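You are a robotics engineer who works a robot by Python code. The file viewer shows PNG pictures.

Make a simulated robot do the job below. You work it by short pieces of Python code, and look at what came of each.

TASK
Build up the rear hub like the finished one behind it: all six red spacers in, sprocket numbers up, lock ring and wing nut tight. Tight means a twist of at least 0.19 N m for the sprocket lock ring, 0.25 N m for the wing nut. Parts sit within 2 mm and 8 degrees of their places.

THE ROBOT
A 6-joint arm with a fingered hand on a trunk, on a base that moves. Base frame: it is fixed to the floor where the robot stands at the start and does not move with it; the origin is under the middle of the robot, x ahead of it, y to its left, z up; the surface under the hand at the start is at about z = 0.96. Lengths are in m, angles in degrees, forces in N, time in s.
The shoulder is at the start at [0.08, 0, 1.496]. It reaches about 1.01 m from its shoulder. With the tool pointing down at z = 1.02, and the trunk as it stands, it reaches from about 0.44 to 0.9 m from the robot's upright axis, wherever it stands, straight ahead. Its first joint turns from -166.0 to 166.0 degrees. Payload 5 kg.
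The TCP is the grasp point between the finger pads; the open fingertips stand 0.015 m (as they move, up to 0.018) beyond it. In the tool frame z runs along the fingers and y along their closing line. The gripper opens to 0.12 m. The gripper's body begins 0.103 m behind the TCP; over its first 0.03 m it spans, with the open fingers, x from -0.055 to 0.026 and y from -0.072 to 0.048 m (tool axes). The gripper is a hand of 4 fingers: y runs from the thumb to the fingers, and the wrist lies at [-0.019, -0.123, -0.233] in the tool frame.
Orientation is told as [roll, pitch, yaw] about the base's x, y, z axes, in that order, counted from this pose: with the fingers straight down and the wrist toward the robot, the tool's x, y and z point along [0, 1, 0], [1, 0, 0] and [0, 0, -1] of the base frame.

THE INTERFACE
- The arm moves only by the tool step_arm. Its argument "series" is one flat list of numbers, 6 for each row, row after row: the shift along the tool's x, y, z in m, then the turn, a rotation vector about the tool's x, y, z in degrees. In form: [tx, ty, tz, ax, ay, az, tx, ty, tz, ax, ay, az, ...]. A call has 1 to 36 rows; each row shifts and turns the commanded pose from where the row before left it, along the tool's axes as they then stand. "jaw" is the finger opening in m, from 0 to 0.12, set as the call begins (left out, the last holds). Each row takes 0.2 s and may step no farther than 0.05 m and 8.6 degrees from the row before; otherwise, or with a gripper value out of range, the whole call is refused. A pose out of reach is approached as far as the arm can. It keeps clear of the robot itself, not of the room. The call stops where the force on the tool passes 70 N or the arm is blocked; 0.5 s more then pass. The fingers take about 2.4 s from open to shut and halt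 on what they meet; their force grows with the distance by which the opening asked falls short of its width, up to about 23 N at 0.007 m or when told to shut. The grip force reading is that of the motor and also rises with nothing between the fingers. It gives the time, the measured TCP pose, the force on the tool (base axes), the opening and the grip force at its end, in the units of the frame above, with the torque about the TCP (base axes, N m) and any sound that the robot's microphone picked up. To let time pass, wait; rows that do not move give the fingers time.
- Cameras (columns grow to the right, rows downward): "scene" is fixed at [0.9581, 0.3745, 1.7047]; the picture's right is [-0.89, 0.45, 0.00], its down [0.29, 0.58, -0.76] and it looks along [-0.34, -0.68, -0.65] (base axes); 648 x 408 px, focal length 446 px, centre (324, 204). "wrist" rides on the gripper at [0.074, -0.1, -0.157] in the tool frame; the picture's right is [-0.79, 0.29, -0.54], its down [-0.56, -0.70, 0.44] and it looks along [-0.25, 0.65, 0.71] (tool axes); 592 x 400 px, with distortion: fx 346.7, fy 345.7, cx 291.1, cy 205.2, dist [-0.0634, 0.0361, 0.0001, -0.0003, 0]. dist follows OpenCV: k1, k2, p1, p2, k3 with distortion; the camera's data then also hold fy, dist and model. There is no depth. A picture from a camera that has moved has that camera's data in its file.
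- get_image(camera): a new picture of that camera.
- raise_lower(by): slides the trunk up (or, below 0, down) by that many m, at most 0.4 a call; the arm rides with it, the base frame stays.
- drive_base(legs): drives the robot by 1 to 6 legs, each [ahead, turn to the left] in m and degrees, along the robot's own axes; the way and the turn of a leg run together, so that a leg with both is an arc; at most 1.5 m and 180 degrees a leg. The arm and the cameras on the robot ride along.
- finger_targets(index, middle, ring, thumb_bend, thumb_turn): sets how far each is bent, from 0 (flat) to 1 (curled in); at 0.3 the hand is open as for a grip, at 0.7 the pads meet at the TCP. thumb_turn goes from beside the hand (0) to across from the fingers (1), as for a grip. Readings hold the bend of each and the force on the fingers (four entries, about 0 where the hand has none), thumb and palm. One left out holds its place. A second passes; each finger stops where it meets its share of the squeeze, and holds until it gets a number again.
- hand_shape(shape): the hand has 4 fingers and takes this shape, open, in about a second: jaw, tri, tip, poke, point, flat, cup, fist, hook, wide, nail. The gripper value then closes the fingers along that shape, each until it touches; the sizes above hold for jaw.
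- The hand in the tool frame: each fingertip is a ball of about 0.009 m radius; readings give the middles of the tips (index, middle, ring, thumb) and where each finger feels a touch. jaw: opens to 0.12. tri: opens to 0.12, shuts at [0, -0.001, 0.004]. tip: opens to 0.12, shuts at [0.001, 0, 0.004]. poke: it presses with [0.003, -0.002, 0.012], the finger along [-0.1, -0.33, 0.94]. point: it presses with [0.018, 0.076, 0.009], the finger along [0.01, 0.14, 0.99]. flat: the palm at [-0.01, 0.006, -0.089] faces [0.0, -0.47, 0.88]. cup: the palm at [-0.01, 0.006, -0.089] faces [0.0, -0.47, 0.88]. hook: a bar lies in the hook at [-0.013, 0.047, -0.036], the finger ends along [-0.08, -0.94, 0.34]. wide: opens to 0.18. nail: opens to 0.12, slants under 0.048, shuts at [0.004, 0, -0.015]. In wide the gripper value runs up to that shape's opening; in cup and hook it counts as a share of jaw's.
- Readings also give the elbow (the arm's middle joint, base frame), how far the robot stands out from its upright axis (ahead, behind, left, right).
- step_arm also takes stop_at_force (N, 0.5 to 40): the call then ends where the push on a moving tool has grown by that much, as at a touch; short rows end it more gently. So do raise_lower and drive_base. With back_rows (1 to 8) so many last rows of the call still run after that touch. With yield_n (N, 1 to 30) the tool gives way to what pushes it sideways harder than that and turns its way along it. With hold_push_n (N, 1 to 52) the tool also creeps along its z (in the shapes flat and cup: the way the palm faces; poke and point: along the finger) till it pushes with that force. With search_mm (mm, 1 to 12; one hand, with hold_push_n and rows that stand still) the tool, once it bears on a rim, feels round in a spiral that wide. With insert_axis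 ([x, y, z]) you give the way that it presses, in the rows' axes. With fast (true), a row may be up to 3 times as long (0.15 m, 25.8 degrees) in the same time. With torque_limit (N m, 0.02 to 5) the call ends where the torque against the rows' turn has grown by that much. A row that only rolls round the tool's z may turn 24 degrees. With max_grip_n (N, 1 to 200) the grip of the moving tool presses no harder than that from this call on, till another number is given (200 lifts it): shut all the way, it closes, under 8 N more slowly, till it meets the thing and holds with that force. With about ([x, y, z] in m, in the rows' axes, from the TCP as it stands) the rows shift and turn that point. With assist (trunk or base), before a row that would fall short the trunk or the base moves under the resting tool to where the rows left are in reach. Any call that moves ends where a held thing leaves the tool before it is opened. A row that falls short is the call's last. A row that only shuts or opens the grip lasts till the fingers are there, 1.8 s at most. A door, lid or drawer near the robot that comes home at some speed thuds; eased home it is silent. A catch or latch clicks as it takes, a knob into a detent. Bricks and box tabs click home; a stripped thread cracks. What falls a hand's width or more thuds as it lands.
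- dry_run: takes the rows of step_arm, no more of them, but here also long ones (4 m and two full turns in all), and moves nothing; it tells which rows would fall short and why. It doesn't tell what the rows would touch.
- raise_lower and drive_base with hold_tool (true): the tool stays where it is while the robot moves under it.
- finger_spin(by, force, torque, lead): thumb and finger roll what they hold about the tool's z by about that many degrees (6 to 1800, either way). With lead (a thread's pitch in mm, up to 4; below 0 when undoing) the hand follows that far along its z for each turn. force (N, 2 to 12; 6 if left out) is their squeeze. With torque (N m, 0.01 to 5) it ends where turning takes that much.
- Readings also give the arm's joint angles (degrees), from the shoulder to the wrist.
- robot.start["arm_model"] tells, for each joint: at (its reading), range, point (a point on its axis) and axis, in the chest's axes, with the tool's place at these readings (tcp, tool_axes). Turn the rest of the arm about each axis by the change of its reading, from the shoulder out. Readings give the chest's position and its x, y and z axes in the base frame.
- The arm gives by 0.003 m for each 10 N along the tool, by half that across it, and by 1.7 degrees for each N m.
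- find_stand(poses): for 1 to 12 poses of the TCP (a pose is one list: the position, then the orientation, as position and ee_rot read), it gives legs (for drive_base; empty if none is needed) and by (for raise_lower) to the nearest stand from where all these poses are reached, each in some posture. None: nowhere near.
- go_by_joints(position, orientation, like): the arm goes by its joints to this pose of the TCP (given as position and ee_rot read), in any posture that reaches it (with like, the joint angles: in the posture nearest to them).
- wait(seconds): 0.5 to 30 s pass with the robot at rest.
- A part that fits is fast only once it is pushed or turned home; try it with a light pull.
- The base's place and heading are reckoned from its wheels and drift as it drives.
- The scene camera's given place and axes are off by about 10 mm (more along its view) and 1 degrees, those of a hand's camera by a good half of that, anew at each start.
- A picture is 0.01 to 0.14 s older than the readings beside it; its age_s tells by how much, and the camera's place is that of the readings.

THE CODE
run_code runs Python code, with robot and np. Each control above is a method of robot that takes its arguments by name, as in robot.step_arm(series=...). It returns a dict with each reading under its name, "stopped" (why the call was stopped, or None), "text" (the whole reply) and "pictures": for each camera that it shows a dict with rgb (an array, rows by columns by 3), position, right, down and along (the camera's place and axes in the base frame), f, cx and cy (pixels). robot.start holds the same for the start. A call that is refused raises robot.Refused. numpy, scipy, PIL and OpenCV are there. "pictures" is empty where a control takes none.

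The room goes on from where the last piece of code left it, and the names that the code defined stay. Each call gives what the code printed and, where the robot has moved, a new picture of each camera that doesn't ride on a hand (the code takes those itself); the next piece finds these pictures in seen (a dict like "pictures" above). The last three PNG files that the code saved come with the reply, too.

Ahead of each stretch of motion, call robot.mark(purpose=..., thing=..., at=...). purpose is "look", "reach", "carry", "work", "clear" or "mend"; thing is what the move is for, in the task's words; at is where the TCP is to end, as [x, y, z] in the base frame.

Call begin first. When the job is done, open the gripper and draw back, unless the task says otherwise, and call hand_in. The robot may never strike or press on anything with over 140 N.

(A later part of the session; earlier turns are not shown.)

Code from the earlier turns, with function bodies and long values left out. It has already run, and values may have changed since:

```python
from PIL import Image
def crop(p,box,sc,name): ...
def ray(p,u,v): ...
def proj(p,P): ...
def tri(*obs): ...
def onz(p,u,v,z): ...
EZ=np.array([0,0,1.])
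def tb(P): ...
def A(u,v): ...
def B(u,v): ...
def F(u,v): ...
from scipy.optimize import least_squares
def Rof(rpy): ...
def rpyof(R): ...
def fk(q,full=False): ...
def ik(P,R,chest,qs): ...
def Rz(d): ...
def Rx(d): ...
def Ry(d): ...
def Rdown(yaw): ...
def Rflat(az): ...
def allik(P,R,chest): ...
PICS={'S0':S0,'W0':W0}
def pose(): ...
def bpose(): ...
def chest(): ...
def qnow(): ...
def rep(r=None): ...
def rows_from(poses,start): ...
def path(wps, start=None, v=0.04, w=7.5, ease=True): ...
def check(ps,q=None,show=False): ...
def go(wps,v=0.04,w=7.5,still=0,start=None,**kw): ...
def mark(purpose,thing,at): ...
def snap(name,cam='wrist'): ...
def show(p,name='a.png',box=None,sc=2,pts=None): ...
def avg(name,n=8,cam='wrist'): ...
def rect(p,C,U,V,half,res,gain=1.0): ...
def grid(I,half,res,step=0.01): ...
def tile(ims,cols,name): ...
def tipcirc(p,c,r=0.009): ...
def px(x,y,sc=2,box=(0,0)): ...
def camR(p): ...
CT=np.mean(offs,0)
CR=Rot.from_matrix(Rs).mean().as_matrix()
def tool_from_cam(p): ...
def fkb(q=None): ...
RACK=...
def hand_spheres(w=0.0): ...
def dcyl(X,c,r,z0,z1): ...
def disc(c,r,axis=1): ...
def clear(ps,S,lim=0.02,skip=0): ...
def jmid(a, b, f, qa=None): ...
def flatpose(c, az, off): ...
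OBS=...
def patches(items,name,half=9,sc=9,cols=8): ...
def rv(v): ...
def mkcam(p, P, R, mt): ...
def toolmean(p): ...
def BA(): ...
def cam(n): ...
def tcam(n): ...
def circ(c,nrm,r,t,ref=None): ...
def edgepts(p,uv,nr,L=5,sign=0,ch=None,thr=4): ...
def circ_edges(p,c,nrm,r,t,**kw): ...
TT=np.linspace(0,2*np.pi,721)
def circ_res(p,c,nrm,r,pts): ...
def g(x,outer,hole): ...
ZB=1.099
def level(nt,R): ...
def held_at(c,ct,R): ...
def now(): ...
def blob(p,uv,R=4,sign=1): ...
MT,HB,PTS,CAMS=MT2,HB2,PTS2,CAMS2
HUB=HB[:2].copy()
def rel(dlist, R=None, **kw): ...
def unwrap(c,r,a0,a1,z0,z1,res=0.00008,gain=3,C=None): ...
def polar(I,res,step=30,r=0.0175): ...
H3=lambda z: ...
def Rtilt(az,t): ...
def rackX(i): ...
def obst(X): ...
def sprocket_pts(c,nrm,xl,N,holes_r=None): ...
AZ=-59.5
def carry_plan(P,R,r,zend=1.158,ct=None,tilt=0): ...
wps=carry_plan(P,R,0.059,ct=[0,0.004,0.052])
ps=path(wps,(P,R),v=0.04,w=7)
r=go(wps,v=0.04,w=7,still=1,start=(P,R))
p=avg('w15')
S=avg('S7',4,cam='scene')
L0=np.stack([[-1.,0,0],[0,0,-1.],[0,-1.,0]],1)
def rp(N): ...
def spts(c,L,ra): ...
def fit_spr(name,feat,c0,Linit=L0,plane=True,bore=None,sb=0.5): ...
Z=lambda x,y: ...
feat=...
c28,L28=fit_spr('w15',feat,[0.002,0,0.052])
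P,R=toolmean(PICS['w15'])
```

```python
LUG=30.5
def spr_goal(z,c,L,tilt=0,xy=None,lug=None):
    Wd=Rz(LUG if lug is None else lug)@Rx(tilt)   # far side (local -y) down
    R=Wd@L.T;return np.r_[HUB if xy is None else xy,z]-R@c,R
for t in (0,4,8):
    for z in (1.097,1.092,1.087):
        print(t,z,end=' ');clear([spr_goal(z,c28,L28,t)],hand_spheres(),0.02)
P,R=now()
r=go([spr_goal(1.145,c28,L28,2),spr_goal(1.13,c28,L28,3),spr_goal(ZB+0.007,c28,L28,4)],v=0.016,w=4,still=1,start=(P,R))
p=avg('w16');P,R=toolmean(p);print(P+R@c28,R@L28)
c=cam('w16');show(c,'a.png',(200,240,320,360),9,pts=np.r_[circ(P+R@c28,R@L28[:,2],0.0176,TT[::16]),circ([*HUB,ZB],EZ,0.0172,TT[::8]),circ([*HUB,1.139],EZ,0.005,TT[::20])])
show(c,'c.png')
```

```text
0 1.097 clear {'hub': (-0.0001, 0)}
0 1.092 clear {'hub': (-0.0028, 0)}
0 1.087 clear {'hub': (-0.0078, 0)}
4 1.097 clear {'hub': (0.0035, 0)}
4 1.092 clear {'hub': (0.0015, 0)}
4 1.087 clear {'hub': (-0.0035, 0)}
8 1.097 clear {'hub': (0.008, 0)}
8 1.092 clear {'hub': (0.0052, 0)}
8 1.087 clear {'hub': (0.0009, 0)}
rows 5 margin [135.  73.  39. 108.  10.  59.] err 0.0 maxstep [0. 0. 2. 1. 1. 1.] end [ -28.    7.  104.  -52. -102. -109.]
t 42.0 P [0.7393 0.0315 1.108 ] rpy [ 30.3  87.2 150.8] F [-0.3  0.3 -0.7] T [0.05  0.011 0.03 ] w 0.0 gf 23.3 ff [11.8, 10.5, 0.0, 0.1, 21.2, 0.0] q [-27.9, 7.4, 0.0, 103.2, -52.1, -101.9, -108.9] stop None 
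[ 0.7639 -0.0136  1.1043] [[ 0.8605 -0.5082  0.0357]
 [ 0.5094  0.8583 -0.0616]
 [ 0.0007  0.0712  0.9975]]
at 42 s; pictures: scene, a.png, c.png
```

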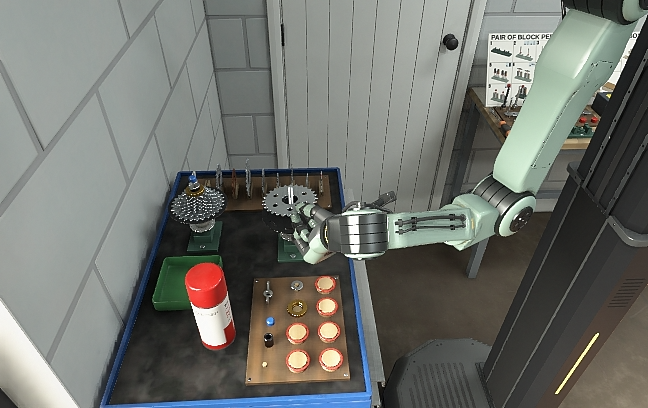

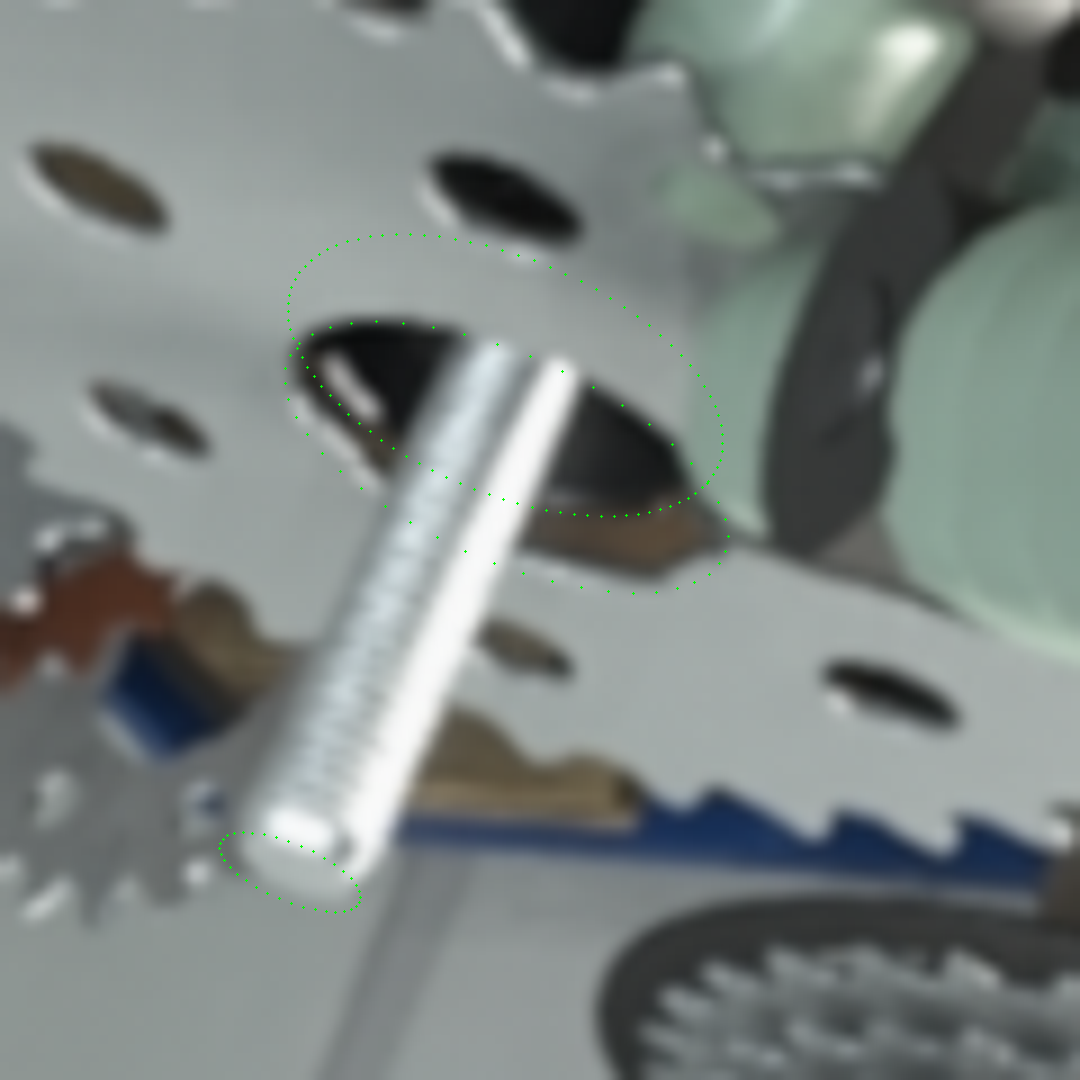

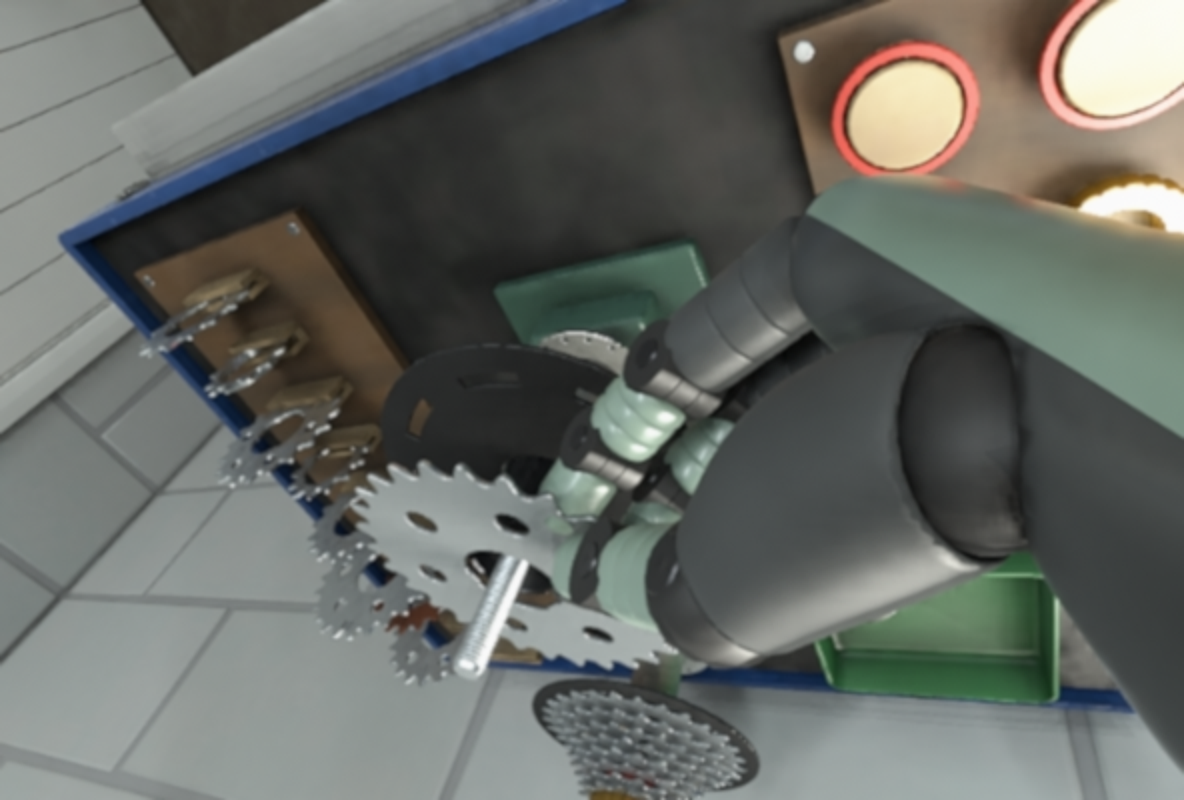

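```python
for v,d in {'w15':dict(hubL=(719,248),rNL=(353,171),rNR=(212,223),hubC3=(720,179),hubC1=(540,222)),
            'w16':dict(bNR=(804,51),rNL=(294,229),rNR=(149,281),hubC3=(691,245),hubC1=(496,290)),
            'w12':dict(rNL=(627,125),hubR=(511,410),refR=(182,395),refL=(263,499),hubC2=(450,397)),
            'w13':dict(rFL=(2*(130+263/6),2*(230+28/6))),'w14':dict(rFL=(2*(130+247/5),2*(200+100/5)))}.items():
    for k,a in d.items(): OBS[k][v]=px(*a)
OBS['refL']['w10']=(OBS['refL']['w10'][0]-0.5,OBS['refL']['w10'][1]+0.4);OBS['bNL']['w10']=(OBS['bNL']['w10'][0]-0.8,OBS['bNL']['w10'][1]-0.3);OBS['refC3']['w10']=(OBS['refC3']['w10'][0]-2,OBS['refC3']['w10'][1])
OBS['axle']={'w10':px(190,770,10,(215,270)),'w16':px(304,866,9,(200,240)),'w1':px(722,97,6,(340,0)),'S1':px(963,368,8,(170,140))}
patches([(k,v,o[v]) for k,o in OBS.items() for v in ('w12','w13','w14','w15','w16') if v in o]+[('axle',v,uv) for v,uv in OBS['axle'].items()],'a.png')
HB0=HB.copy();MT2,HB2,PTS2,CAMS2=BA();print(PTS2['axle'])
Z=lambda x,y:px(x,y,9,(200,240))
feat=[((0.0361,a),Z(*uv),0.4) for a,uv in ((0,(890,696)),(120,(503,202)),(180,(97,192)),(240,(147,422)),(300,(525,654)))]
show(PICS['w16'],'b.png',(170,220,350,350),7)
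```

```text
cost 52.44205115219515 ([(('rNR', 'w15'), np.float64(1.8)), (('28a', 'w10'), np.float64(-2.0)), (('refC1', 'w9'), np.float64(-1.9))], np.float64(0.5542658010704807))
mount [ 0.221  -0.7955  7.5074 -5.1736  8.4947 -6.2349] sd [0.4024 0.7709 0.6836 1.3468 1.3164 1.8587]
scene [ 2.3672  4.8305  5.1353 -7.8142  6.7964  3.2098] drift [-3.6362 -1.0051 -7.2885]
hub [ 0.7613 -0.014   1.0066  1.057   0.0256  0.0085  0.0053] sd [0.612  0.5471 0.9608 0.8323]
W0 [ 0.1 -0.5  0.1  0.2 -0.6 -0.7]
w1 [-0.4 -0.  -0.3 -0.5  0.7  0.2]
w10 [-0.1 -0.5 -0.2 -0.5 -0.2  0.2]
w12 [ 0.2 -0.1 -0.4 -0.4  1.1  0.1]
w13 [ 0.4  0.5  0.2  0.7 -0.6 -0. ]
w14 [-0.1 -0.1 -0.1 -0.2  0.2  0. ]
w15 [ 0.7 -0.2  0.3 -0.4 -1.1  1.5]
w16 [-0.1 -0.   0.1  0.3  0.2 -1.5]
w2 [ 0.2  0.5  0.4  0.  -0.7  0.6]
w3 [-0.3  0.3 -0.1  1.6  0.2  0.1]
w5 [-0.2 -0.1 -0.2 -0.4  0.6  0. ]
w6 [ 0.1 -0.6  0.1 -0.7 -0.4 -0.2]
w7 [-0.4  0.4 -0.3  0.2  0.6  0.2]
w9 [-0.1  0.5  0.3  0.3 -0.6  0.5]
[ 0.7613 -0.014   1.1386]
at 42 s; pictures: a.png, b.png
```

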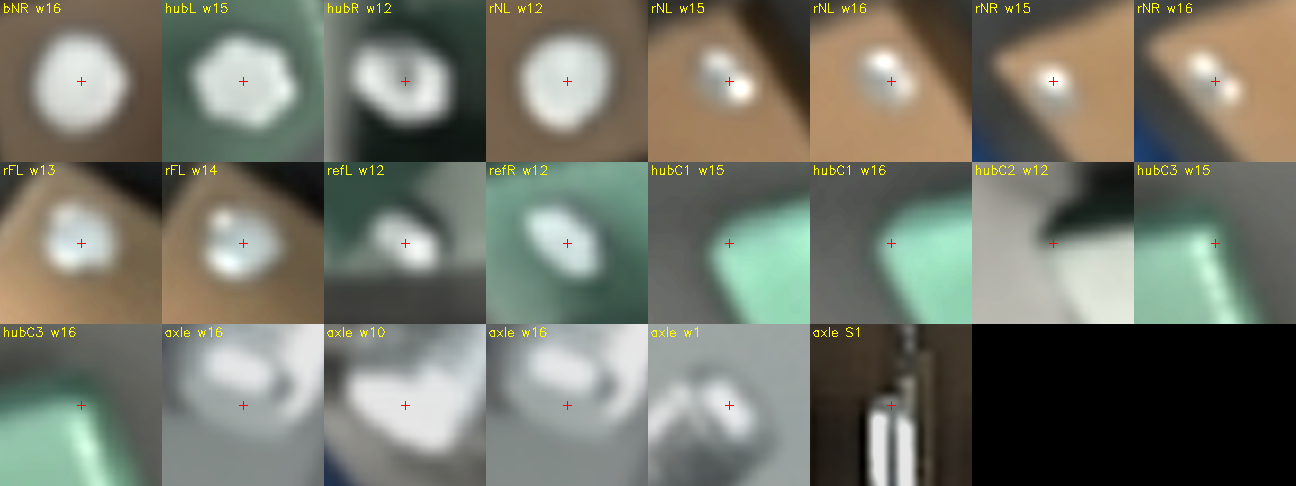

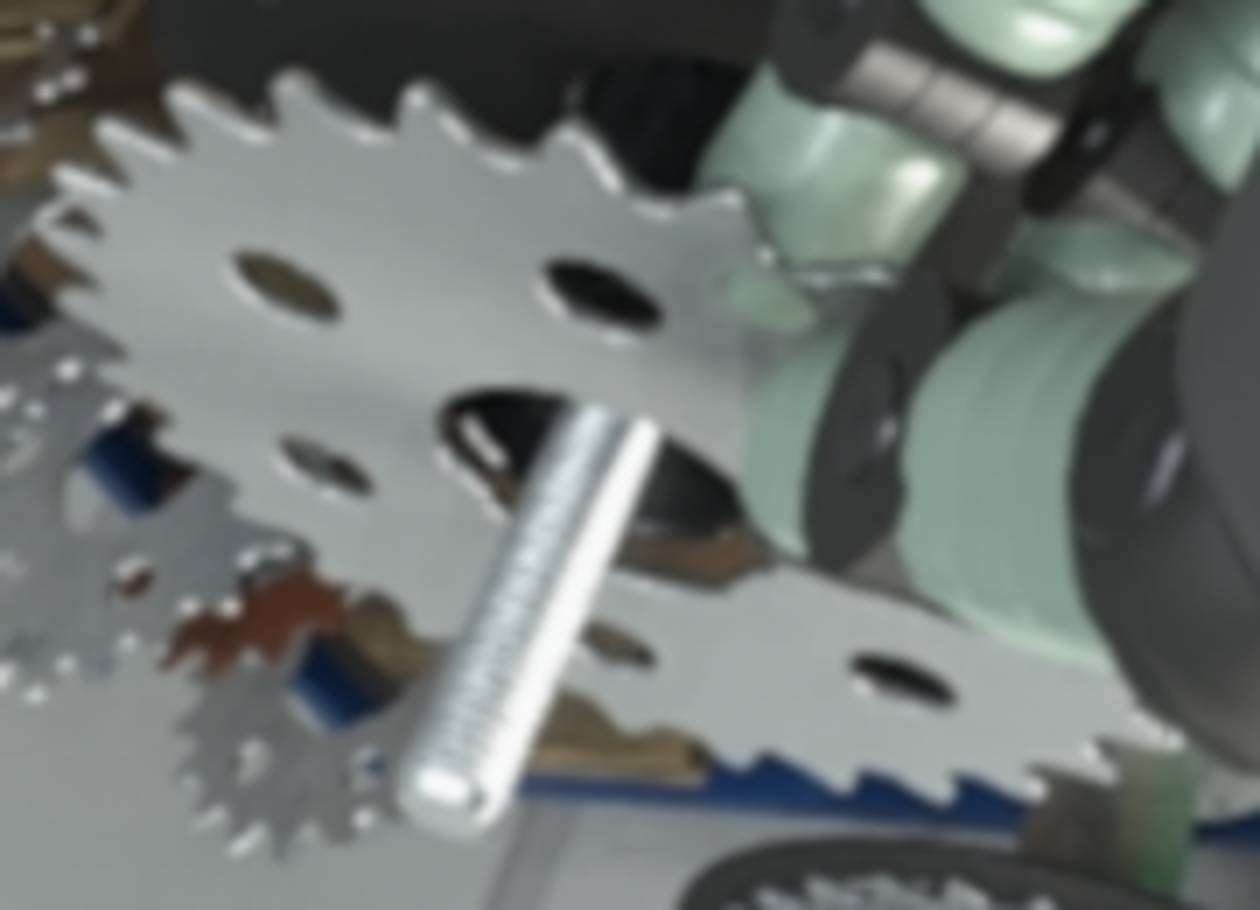

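```python
MT,HB,PTS,CAMS=MT2,HB2,PTS2,CAMS2;HUB=HB[:2].copy()
def tool_of(c):
    Rt=camR(c)@(CR@rv(MT[3:])).T;return c['position']-Rt@(CT+MT[:3]),Rt
Z=lambda x,y:px(x,y,7,(170,220))
feat=[((0.0361,a),Z(*uv),0.4) for a,uv in ((0,(902,684)),(120,(601,299)),(180,(285,290)),(240,(324,468)),(300,(615,649)))]
feat+=[((rp(28)+0.0023,(k+0.5)*360/28),Z(*uv),0.8) for k,uv in zip(list(range(8,16))+[24,25,26,27],[(733,200),(567,133),(414,94),(283,80),(175,93),(103,128),(58,175),(42,228),(855,795),(952,803),(1040,798),(1112,778)])]
c28,L28=fit_spr('w16',feat,c28)
P,R=tool_of(CAMS['w16']);print(P+R@c28,HUB);print(R@L28)
```

```text
c [0.0006 0.0002 0.0498] rot [ 2.7 -1.6  0.9] sd [0.3  0.48 0.94] [0.32 0.27 0.23] res [  1.7  -0.3   0.2  -0.7   1.3  -0.3   2.3   1.3  -0.   -0.3  -0.4  -1.2   0.3  -0.2   0.1   0.1  -0.6   0.4  -0.4   0.3  -0.8  -0.1  -0.2   0.3   0.8   1.7
 -19.8  -4.4 -18.1  -1.7 -15.8   1.1 -12.3   4.2   1.9]
[ 0.7631 -0.0126  1.1044] [ 0.7613 -0.014 ]
[[ 0.855  -0.5167  0.0446]
 [ 0.5186  0.8513 -0.0796]
 [ 0.0032  0.0912  0.9958]]
at 42 s; pictures: none, as the robot has not moved
```

```python
feat=feat[:-4]+[((rp(28)+0.0023,(k+0.5)*360/28),f[1],0.8) for k,f in zip((25,26,27,28),feat[-4:])]
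c28,L28=fit_spr('w16',feat,c28)
P,R=tool_of(CAMS['w16']);print(P+R@c28,HUB);W_=R@L28;print(W_,np.degrees(np.arctan2(W_[1,0],W_[0,0])))
g1=spr_goal(ZB+0.004,c28,L28,5);g2=spr_goal(1.089,c28,L28,5)
print(g1[0]-P)
ps=[g1]+[(g1[0]-[0,0,0.002*k],g1[1]) for k in range(1,8)]
r=rep(robot.step_arm(series=rows_from(ps,(P,R)),stop_at_force=2.0))
p=avg('w17',4);P,R=toolmean(p);print(P+R@c28)
show(p,'a.png',(170,220,350,350),7)
```

```text
c [0.0006 0.0005 0.0506] rot [ 2.7 -1.6  0.7] sd [0.25 0.36 0.66] [0.29 0.23 0.23] res [ 0.3 -0.6 -0.1 -0.5  1.1 -0.4  1.6  1.  -1.3 -0.7 -0.4 -0.9  0.5  0.   0.3  0.2 -0.4  0.5 -0.2  0.3 -0.7 -0.1 -0.2  0.2  0.7  1.5 -1.7 -0.5 -1.   0.1 -0.4
  0.5  0.7  0.9  1. ]
[ 0.7635 -0.0132  1.104 ] [ 0.7613 -0.014 ]
[[ 0.8572 -0.5131  0.0436]
 [ 0.5149  0.8536 -0.0787]
 [ 0.0031  0.0899  0.9959]] 30.992277629160697
[-0.0019 -0.0005 -0.0012]
t 44.0 P [0.736  0.0304 1.0985] rpy [ 38.8  87.3 158.8] F [0.7 0.4 0.3] T [ 0.002 -0.054 -0.01 ] w 0.0 gf 23.5 ff [12.3, 10.2, 0.0, 0.0, 22.7, 0.0] q [-28.0, 7.0, 0.0, 101.7, -52.3, -101.2, -107.2] stop stopped in row 7: the force on the tool changed by as much as was asked; the commanded pose now lies on the row's line, as far along as the tool got 
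[ 0.7601 -0.0138  1.0956]
at 44 s; pictures: scene, a.png
```

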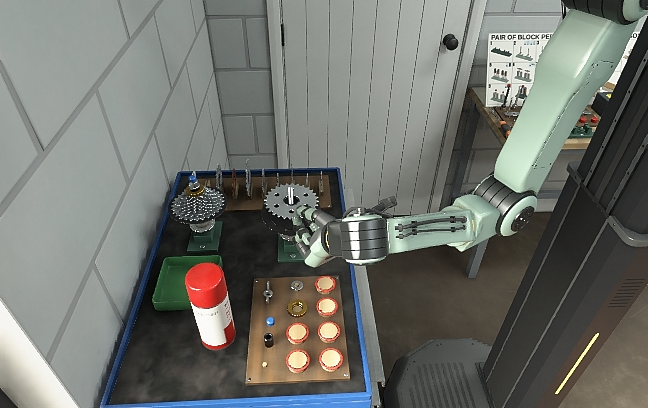

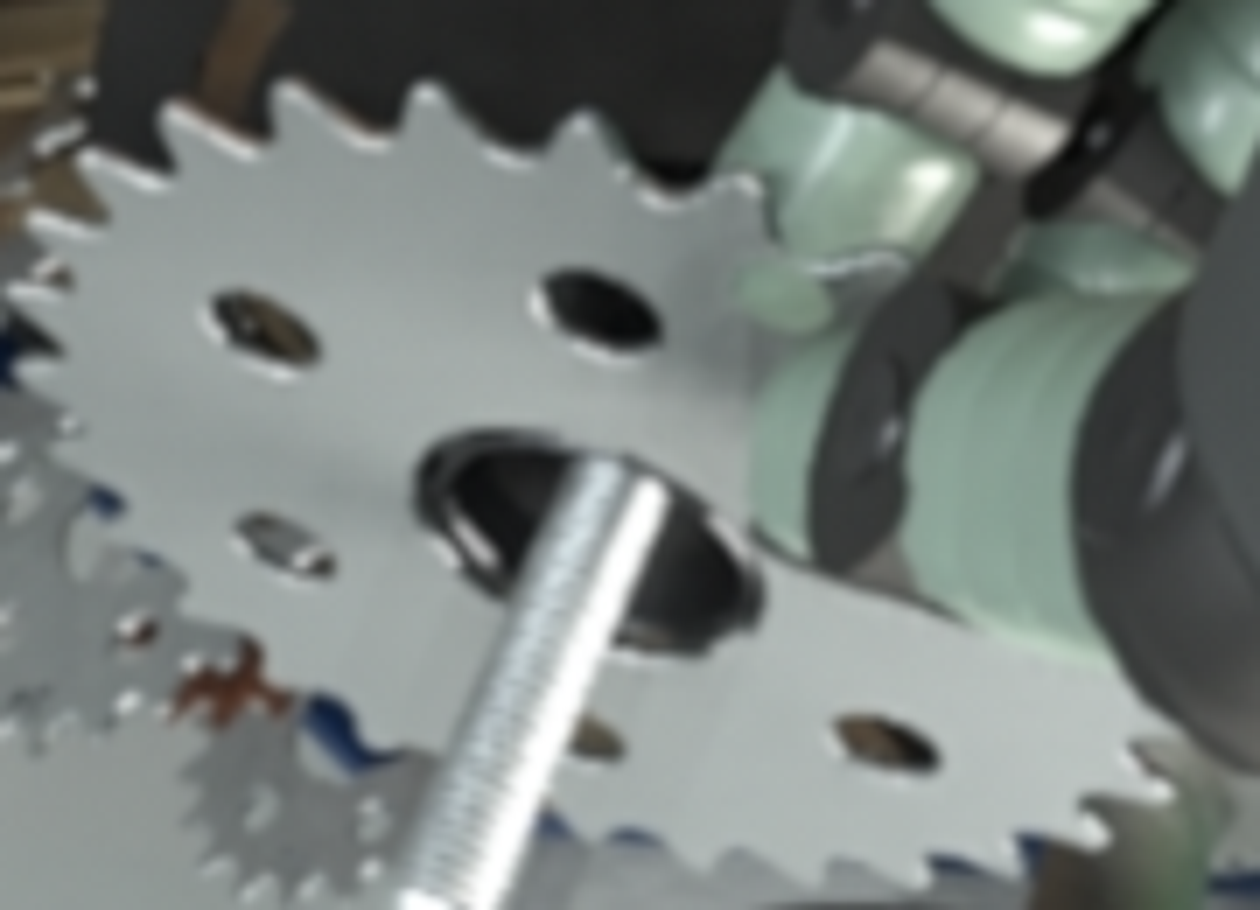

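```python
p=avg('w17');show(p,'c.png')
feat=[((0.0361,a),Z(*uv),0.4) for a,uv in ((0,(885,746)),(120,(599,315)),(180,(262,334)),(240,(284,548)))]
feat+=[((rp(28)+0.0023,(k+0.5)*360/28),Z(*uv),0.8) for k,uv in zip(list(range(8,15))+[26,27,28],[(748,182),(582,120),(426,92),(283,90),(168,110),(85,155),(30,216),(1020,868),(1105,838),(1168,795)])]
c28b,L28b=fit_spr('w17',feat,c28)
def autoloc(name,keys,show_to='b.png'):
    c=mkcam(PICS[name],*toolmean(PICS[name]),MT);obs={}
    for k in keys:
        uv=proj(c,PTS[k])[0];d=np.linalg.norm(PTS[k]-c['position']);R_=max(3.5,0.0065*346/d)
        if R_<uv[0]<592-R_ and R_<uv[1]<400-R_: obs[k]=blob(PICS[name],uv,R_)
    return obs
def pnp(name,obs,sig=0.4):
    P0,R0_=toolmean(PICS[name])
    def f(d):
        c=mkcam(PICS[name],P0+d[:3],rv(d[3:])@R0_,MT)
        return np.r_[np.concatenate([(proj(c,PTS[k])[0]-uv)/sig for k,uv in obs.items()]),d[:3]/0.0006,d[3:]/0.0015]
    s=least_squares(f,np.zeros(6),x_scale=0.001,loss='soft_l1',f_scale=2);d=s.x;print('pnp',list(obs),(d*1000).round(1),s.fun[:-6].round(1))
    CAMS[name]=mkcam(PICS[name],P0+d[:3],rv(d[3:])@R0_,MT);return P0+d[:3],rv(d[3:])@R0_
obs=autoloc('w17',['bNR','rNL','rNR']);obs['axle']=px(463,690)
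patches([(k,'w17',uv) for k,uv in obs.items()],'b.png')
del obs['axle']
P,R=pnp('w17',obs);W_=R@L28b;print(P+R@c28b,HUB);print(W_,np.degrees(np.arctan2(W_[1,0],W_[0,0])))
show(cam('w17'),'a.png',(215,265,295,360),12,pts=np.r_[circ(P+R@c28b,W_[:,2],0.0176,TT[::16]),circ([*HUB,ZB],EZ,0.015,TT[::6]),circ([*HUB,1.1386],EZ,0.005,TT[::20])])
```

```text
c [ 0.0008 -0.0052  0.0497] rot [-4.7 -1.9  0.1] sd [0.27 0.34 0.66] [0.32 0.54 0.31] res [  1.1  -4.1   0.8  -1.7   0.9  -0.4   1.2  -0.6   0.   -0.8   0.4   0.4  -0.4   0.2  -0.5   0.3  -0.9   1.   -1.4   1.2  -1.    1.3 -17.    1.4 -14.7   4.1
 -11.    6.3   0.2]
Traceback (most recent call last):
  File "code40", line 19, in <module>
    obs=autoloc('w17',['bNR','rNL','rNR']);obs['axle']=px(463,690)
  File "code40", line 10, in autoloc
    if R_<uv[0]<592-R_ and R_<uv[1]<400-R_: obs[k]=blob(PICS[name],uv,R_)
                                                   ~~~~^^^^^^^^^^^^^^^^^^
  File "code25", line 8, in blob
    g=G[yy[ok],xx[ok]];lo,hi=np.percentile(g,25),g.max();w_=np.clip((g-lo)/(hi-lo)-0.3,0,0.4);u,v=(w_*xx[ok]).sum()/w_.sum(),(w_*yy[ok]).sum()/w_.sum()
      ~^^^^^^^^^^^^^^^
IndexError: arrays used as indices must be of integer (or boolean) type
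at 44 s; pictures: c.png
```

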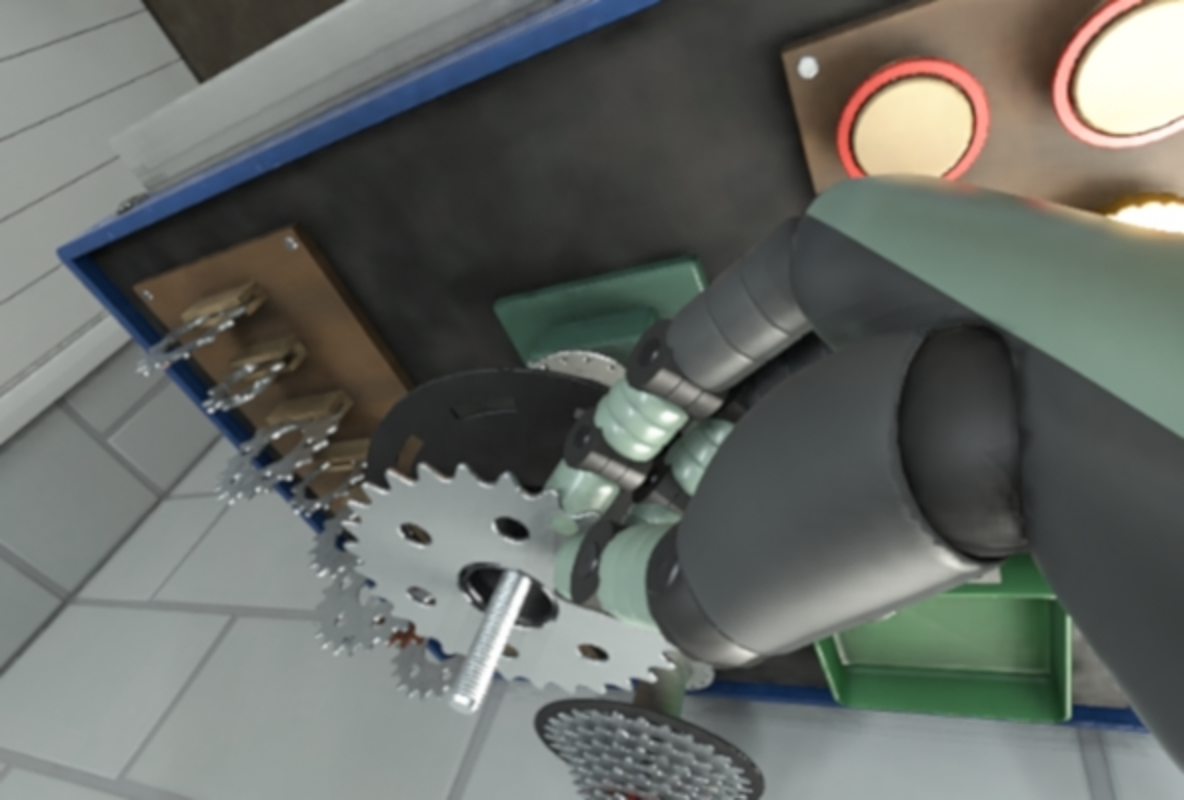

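```python
def blob(p,uv,R=4,sign=1):
    G=p['rgb'].astype(float).mean(2)*sign;u,v=uv;K=int(R)+2
    for it in range(4):
        yy,xx=np.mgrid[int(v)-K:int(v)+K+2,int(u)-K:int(u)+K+2];ok=(yy>=0)&(xx>=0)&(yy<G.shape[0])&(xx<G.shape[1])&(np.hypot(xx-u,yy-v)<=R)
        g=G[yy[ok],xx[ok]];lo,hi=np.percentile(g,25),g.max();w_=np.clip((g-lo)/(hi-lo)-0.15,0,0.25);u,v=(w_*xx[ok]).sum()/w_.sum(),(w_*yy[ok]).sum()/w_.sum()
    return (u,v)
feat=feat[:-3]+[((rp(28)+0.0023,(k+0.5)*360/28),f[1],0.8) for k,f in zip((27,28,29),feat[-3:])]
c28b,L28b=fit_spr('w17',feat,c28)
obs=autoloc('w17',['bNR','rNL','rNR']);obs['axle']=px(461,703)
patches([(k,'w17',uv) for k,uv in obs.items()],'b.png')
P,R=pnp('w17',obs);W_=R@L28b;print(P+R@c28b,HUB);print(W_,np.degrees(np.arctan2(W_[1,0],W_[0,0])))
show(cam('w17'),'a.png',(215,265,295,360),12,pts=np.r_[circ(P+R@c28b,W_[:,2],0.0176,TT[::16]),circ([*HUB,ZB],EZ,0.015,TT[::6]),circ([*HUB,1.1386],EZ,0.005,TT[::20])])
Image.fromarray(polar(rect(cam('w17'),[*HUB,ZB],[1,0,0],[0,1,0],0.03,0.00006,1.5),0.00006)).save('c.png')
```

```text
c [ 0.0007 -0.0055  0.0502] rot [-4.8 -2.7  0.1] sd [0.23 0.3  0.55] [0.29 0.27 0.24] res [-0.4 -0.9  0.4 -1.   1.  -0.5  0.7  0.2 -0.1 -0.4  0.4  0.4 -0.1  0.  -0.  -0.  -0.4  0.6 -0.9  0.6 -0.4  0.8 -0.4  0.9 -0.6  0.8 -0.3 -0.1  0.6]
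pnp ['bNR', 'rNL', 'rNR', 'axle'] [ 0.3  0.1  0.1  0.5  0.4 -0.3] [-0.9  0.   0.6 -0.3  0.1 -1.2  0.5  1. ]
[ 0.7604 -0.0135  1.1017] [ 0.7613 -0.014 ]
[[ 0.8645 -0.5012 -0.0394]
 [ 0.5024  0.8641  0.0319]
 [ 0.0181 -0.0474  0.9987]] 30.163271114047003
at 44 s; pictures: b.png, a.png, c.png
```

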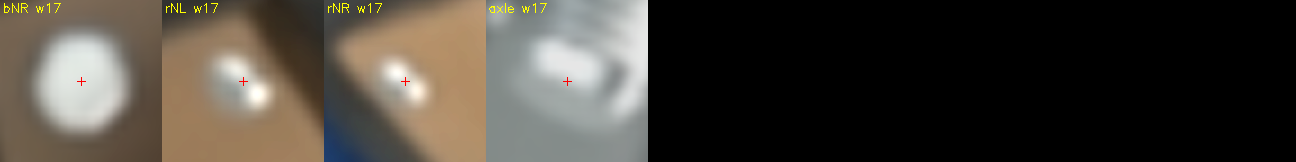

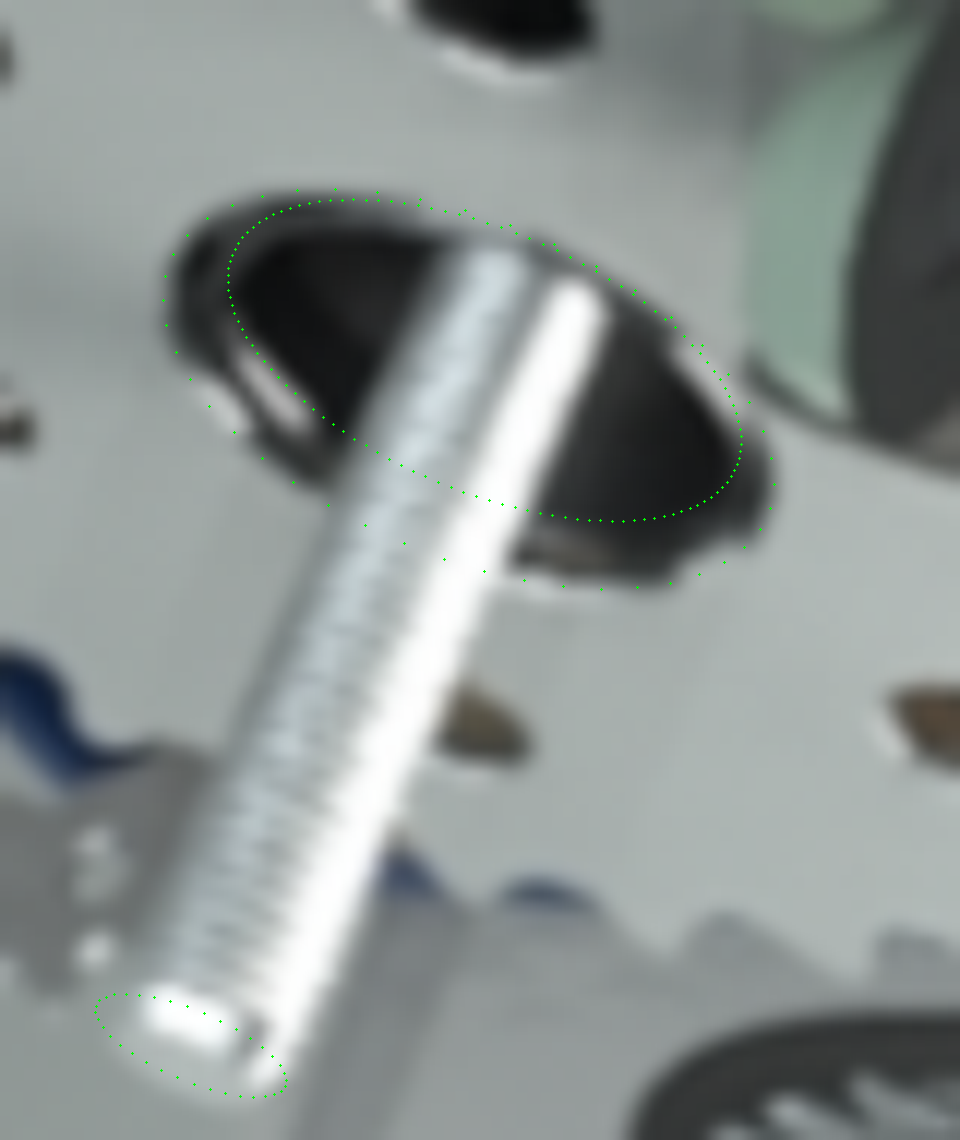

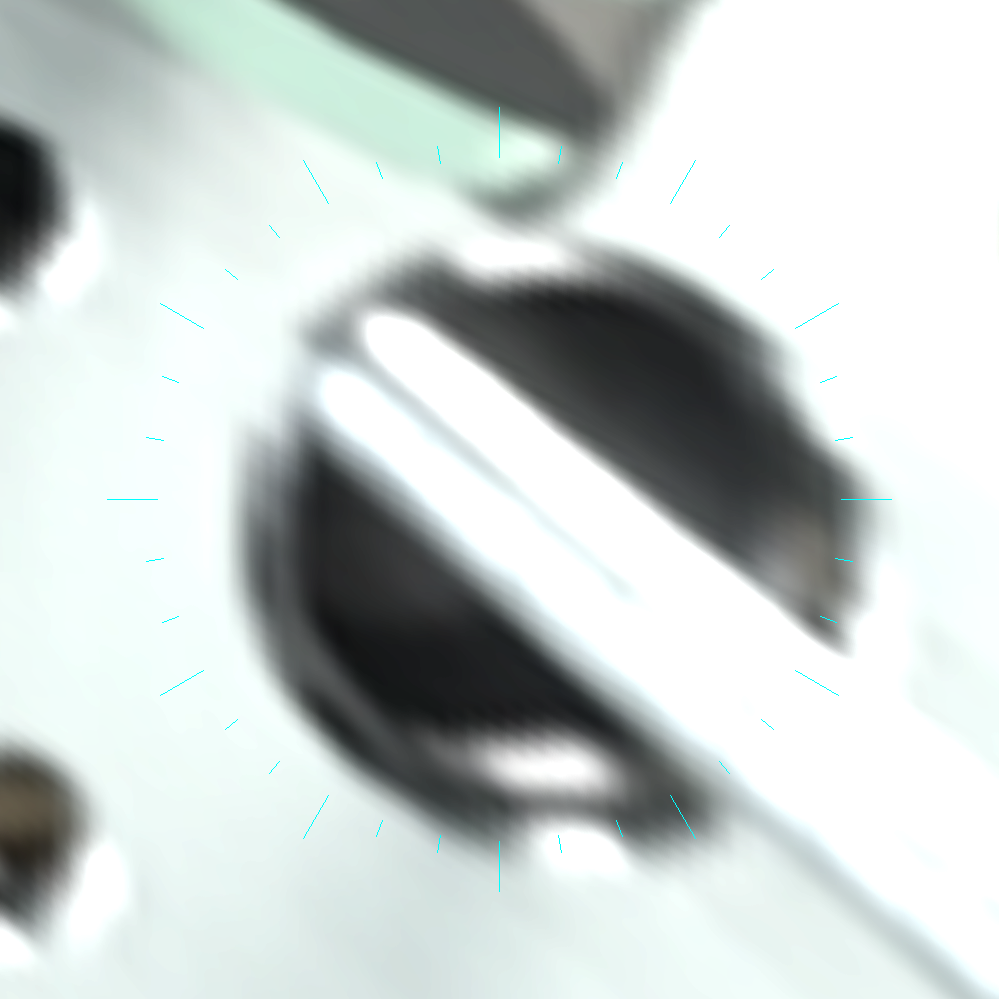

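```python
r=rel([[0.0010,-0.0005,0],[0,0,0],[0,0,0]],R);print(r['mean force'] if 'mean force' in r else '')
p=avg('w18',4);show(p,'a.png',(170,220,350,350),7)
P,R=pnp('w18',autoloc('w18',['bNR','rNL','rNR']));print(P)
```

```text
t 44.7 P [0.7367 0.0292 1.0984] rpy [ 38.   87.2 158.1] F [-1.1  0.6 -1.2] T [ 0.054  0.002 -0.02 ] w 0.0 gf 22.7 ff [12.7, 11.8, 0.1, 0.0, 23.4, 0.0] q [-27.9, 7.2, 0.0, 101.6, -52.2, -101.3, -107.4] stop None 
[-0.42, 0.36, -0.78]
pnp ['bNR', 'rNL', 'rNR'] [ 0.8 -0.1  0.3  0.2 -0.4 -1.3] [ 0.2  0.8 -0.2 -0.1 -0.1 -0.4]
[0.7367 0.0297 1.0977]
at 45 s; pictures: scene, a.png
```

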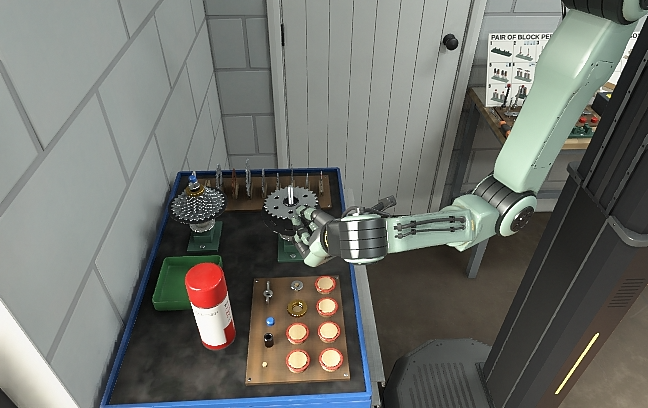

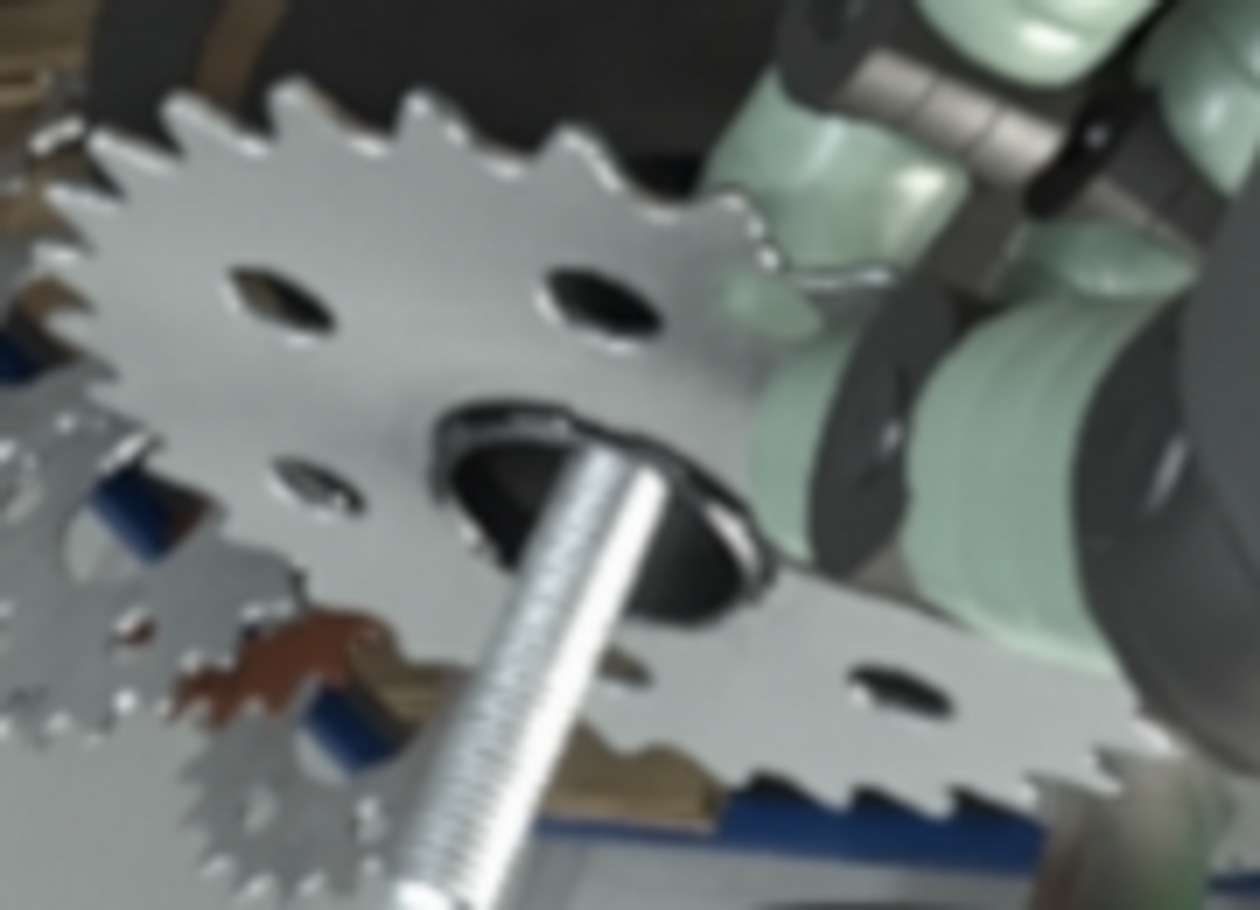

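```python
r=rel([[0,0,-0.002]]*3,R,stop_at_force=2.0)
p=avg('w19',4);show(p,'a.png',(170,220,350,350),7)
P,R=toolmean(p);out=-np.array([np.cos(np.radians(AZ)),np.sin(np.radians(AZ)),0])
mark('clear','28-tooth sprocket',P+0.04*out)
r=rel([[0,0,0.001],0.004*out,0.008*out,0.014*out,0.014*out],R,jaw=0.011)
p=avg('w20');show(p,'b.png',(140,200,350,380),6);show(p,'c.png')
```

```text
t 45.7 P [0.7368 0.0294 1.0984] rpy [ 37.7  87.2 157.6] F [-1.1  0.2 -1.7] T [ 0.074  0.054 -0.04 ] w 0.0 gf 23.0 ff [12.6, 11.9, 0.1, 0.0, 23.4, 0.0] q [-27.9, 7.1, 0.0, 101.7, -52.2, -101.2, -107.3] stop stopped in row 3: the force on the tool changed by as much as was asked; the commanded pose now lies on the row's line, as far along as the tool got 
t 48.0 P [0.7169 0.0646 1.098 ] rpy [ 39.1  87.2 159. ] F [-0.1  0.8 -1.5] T [0.031 0.003 0.05 ] w 0.0117 gf 0.1 ff [0.0, 0.1, 0.0, 0.1, 0.0, 0.0] q [-33.4, 7.3, 0.0, 101.5, -53.3, -105.3, -104.2] stop None
at 48 s; pictures: scene, a.png, b.png, c.png
```

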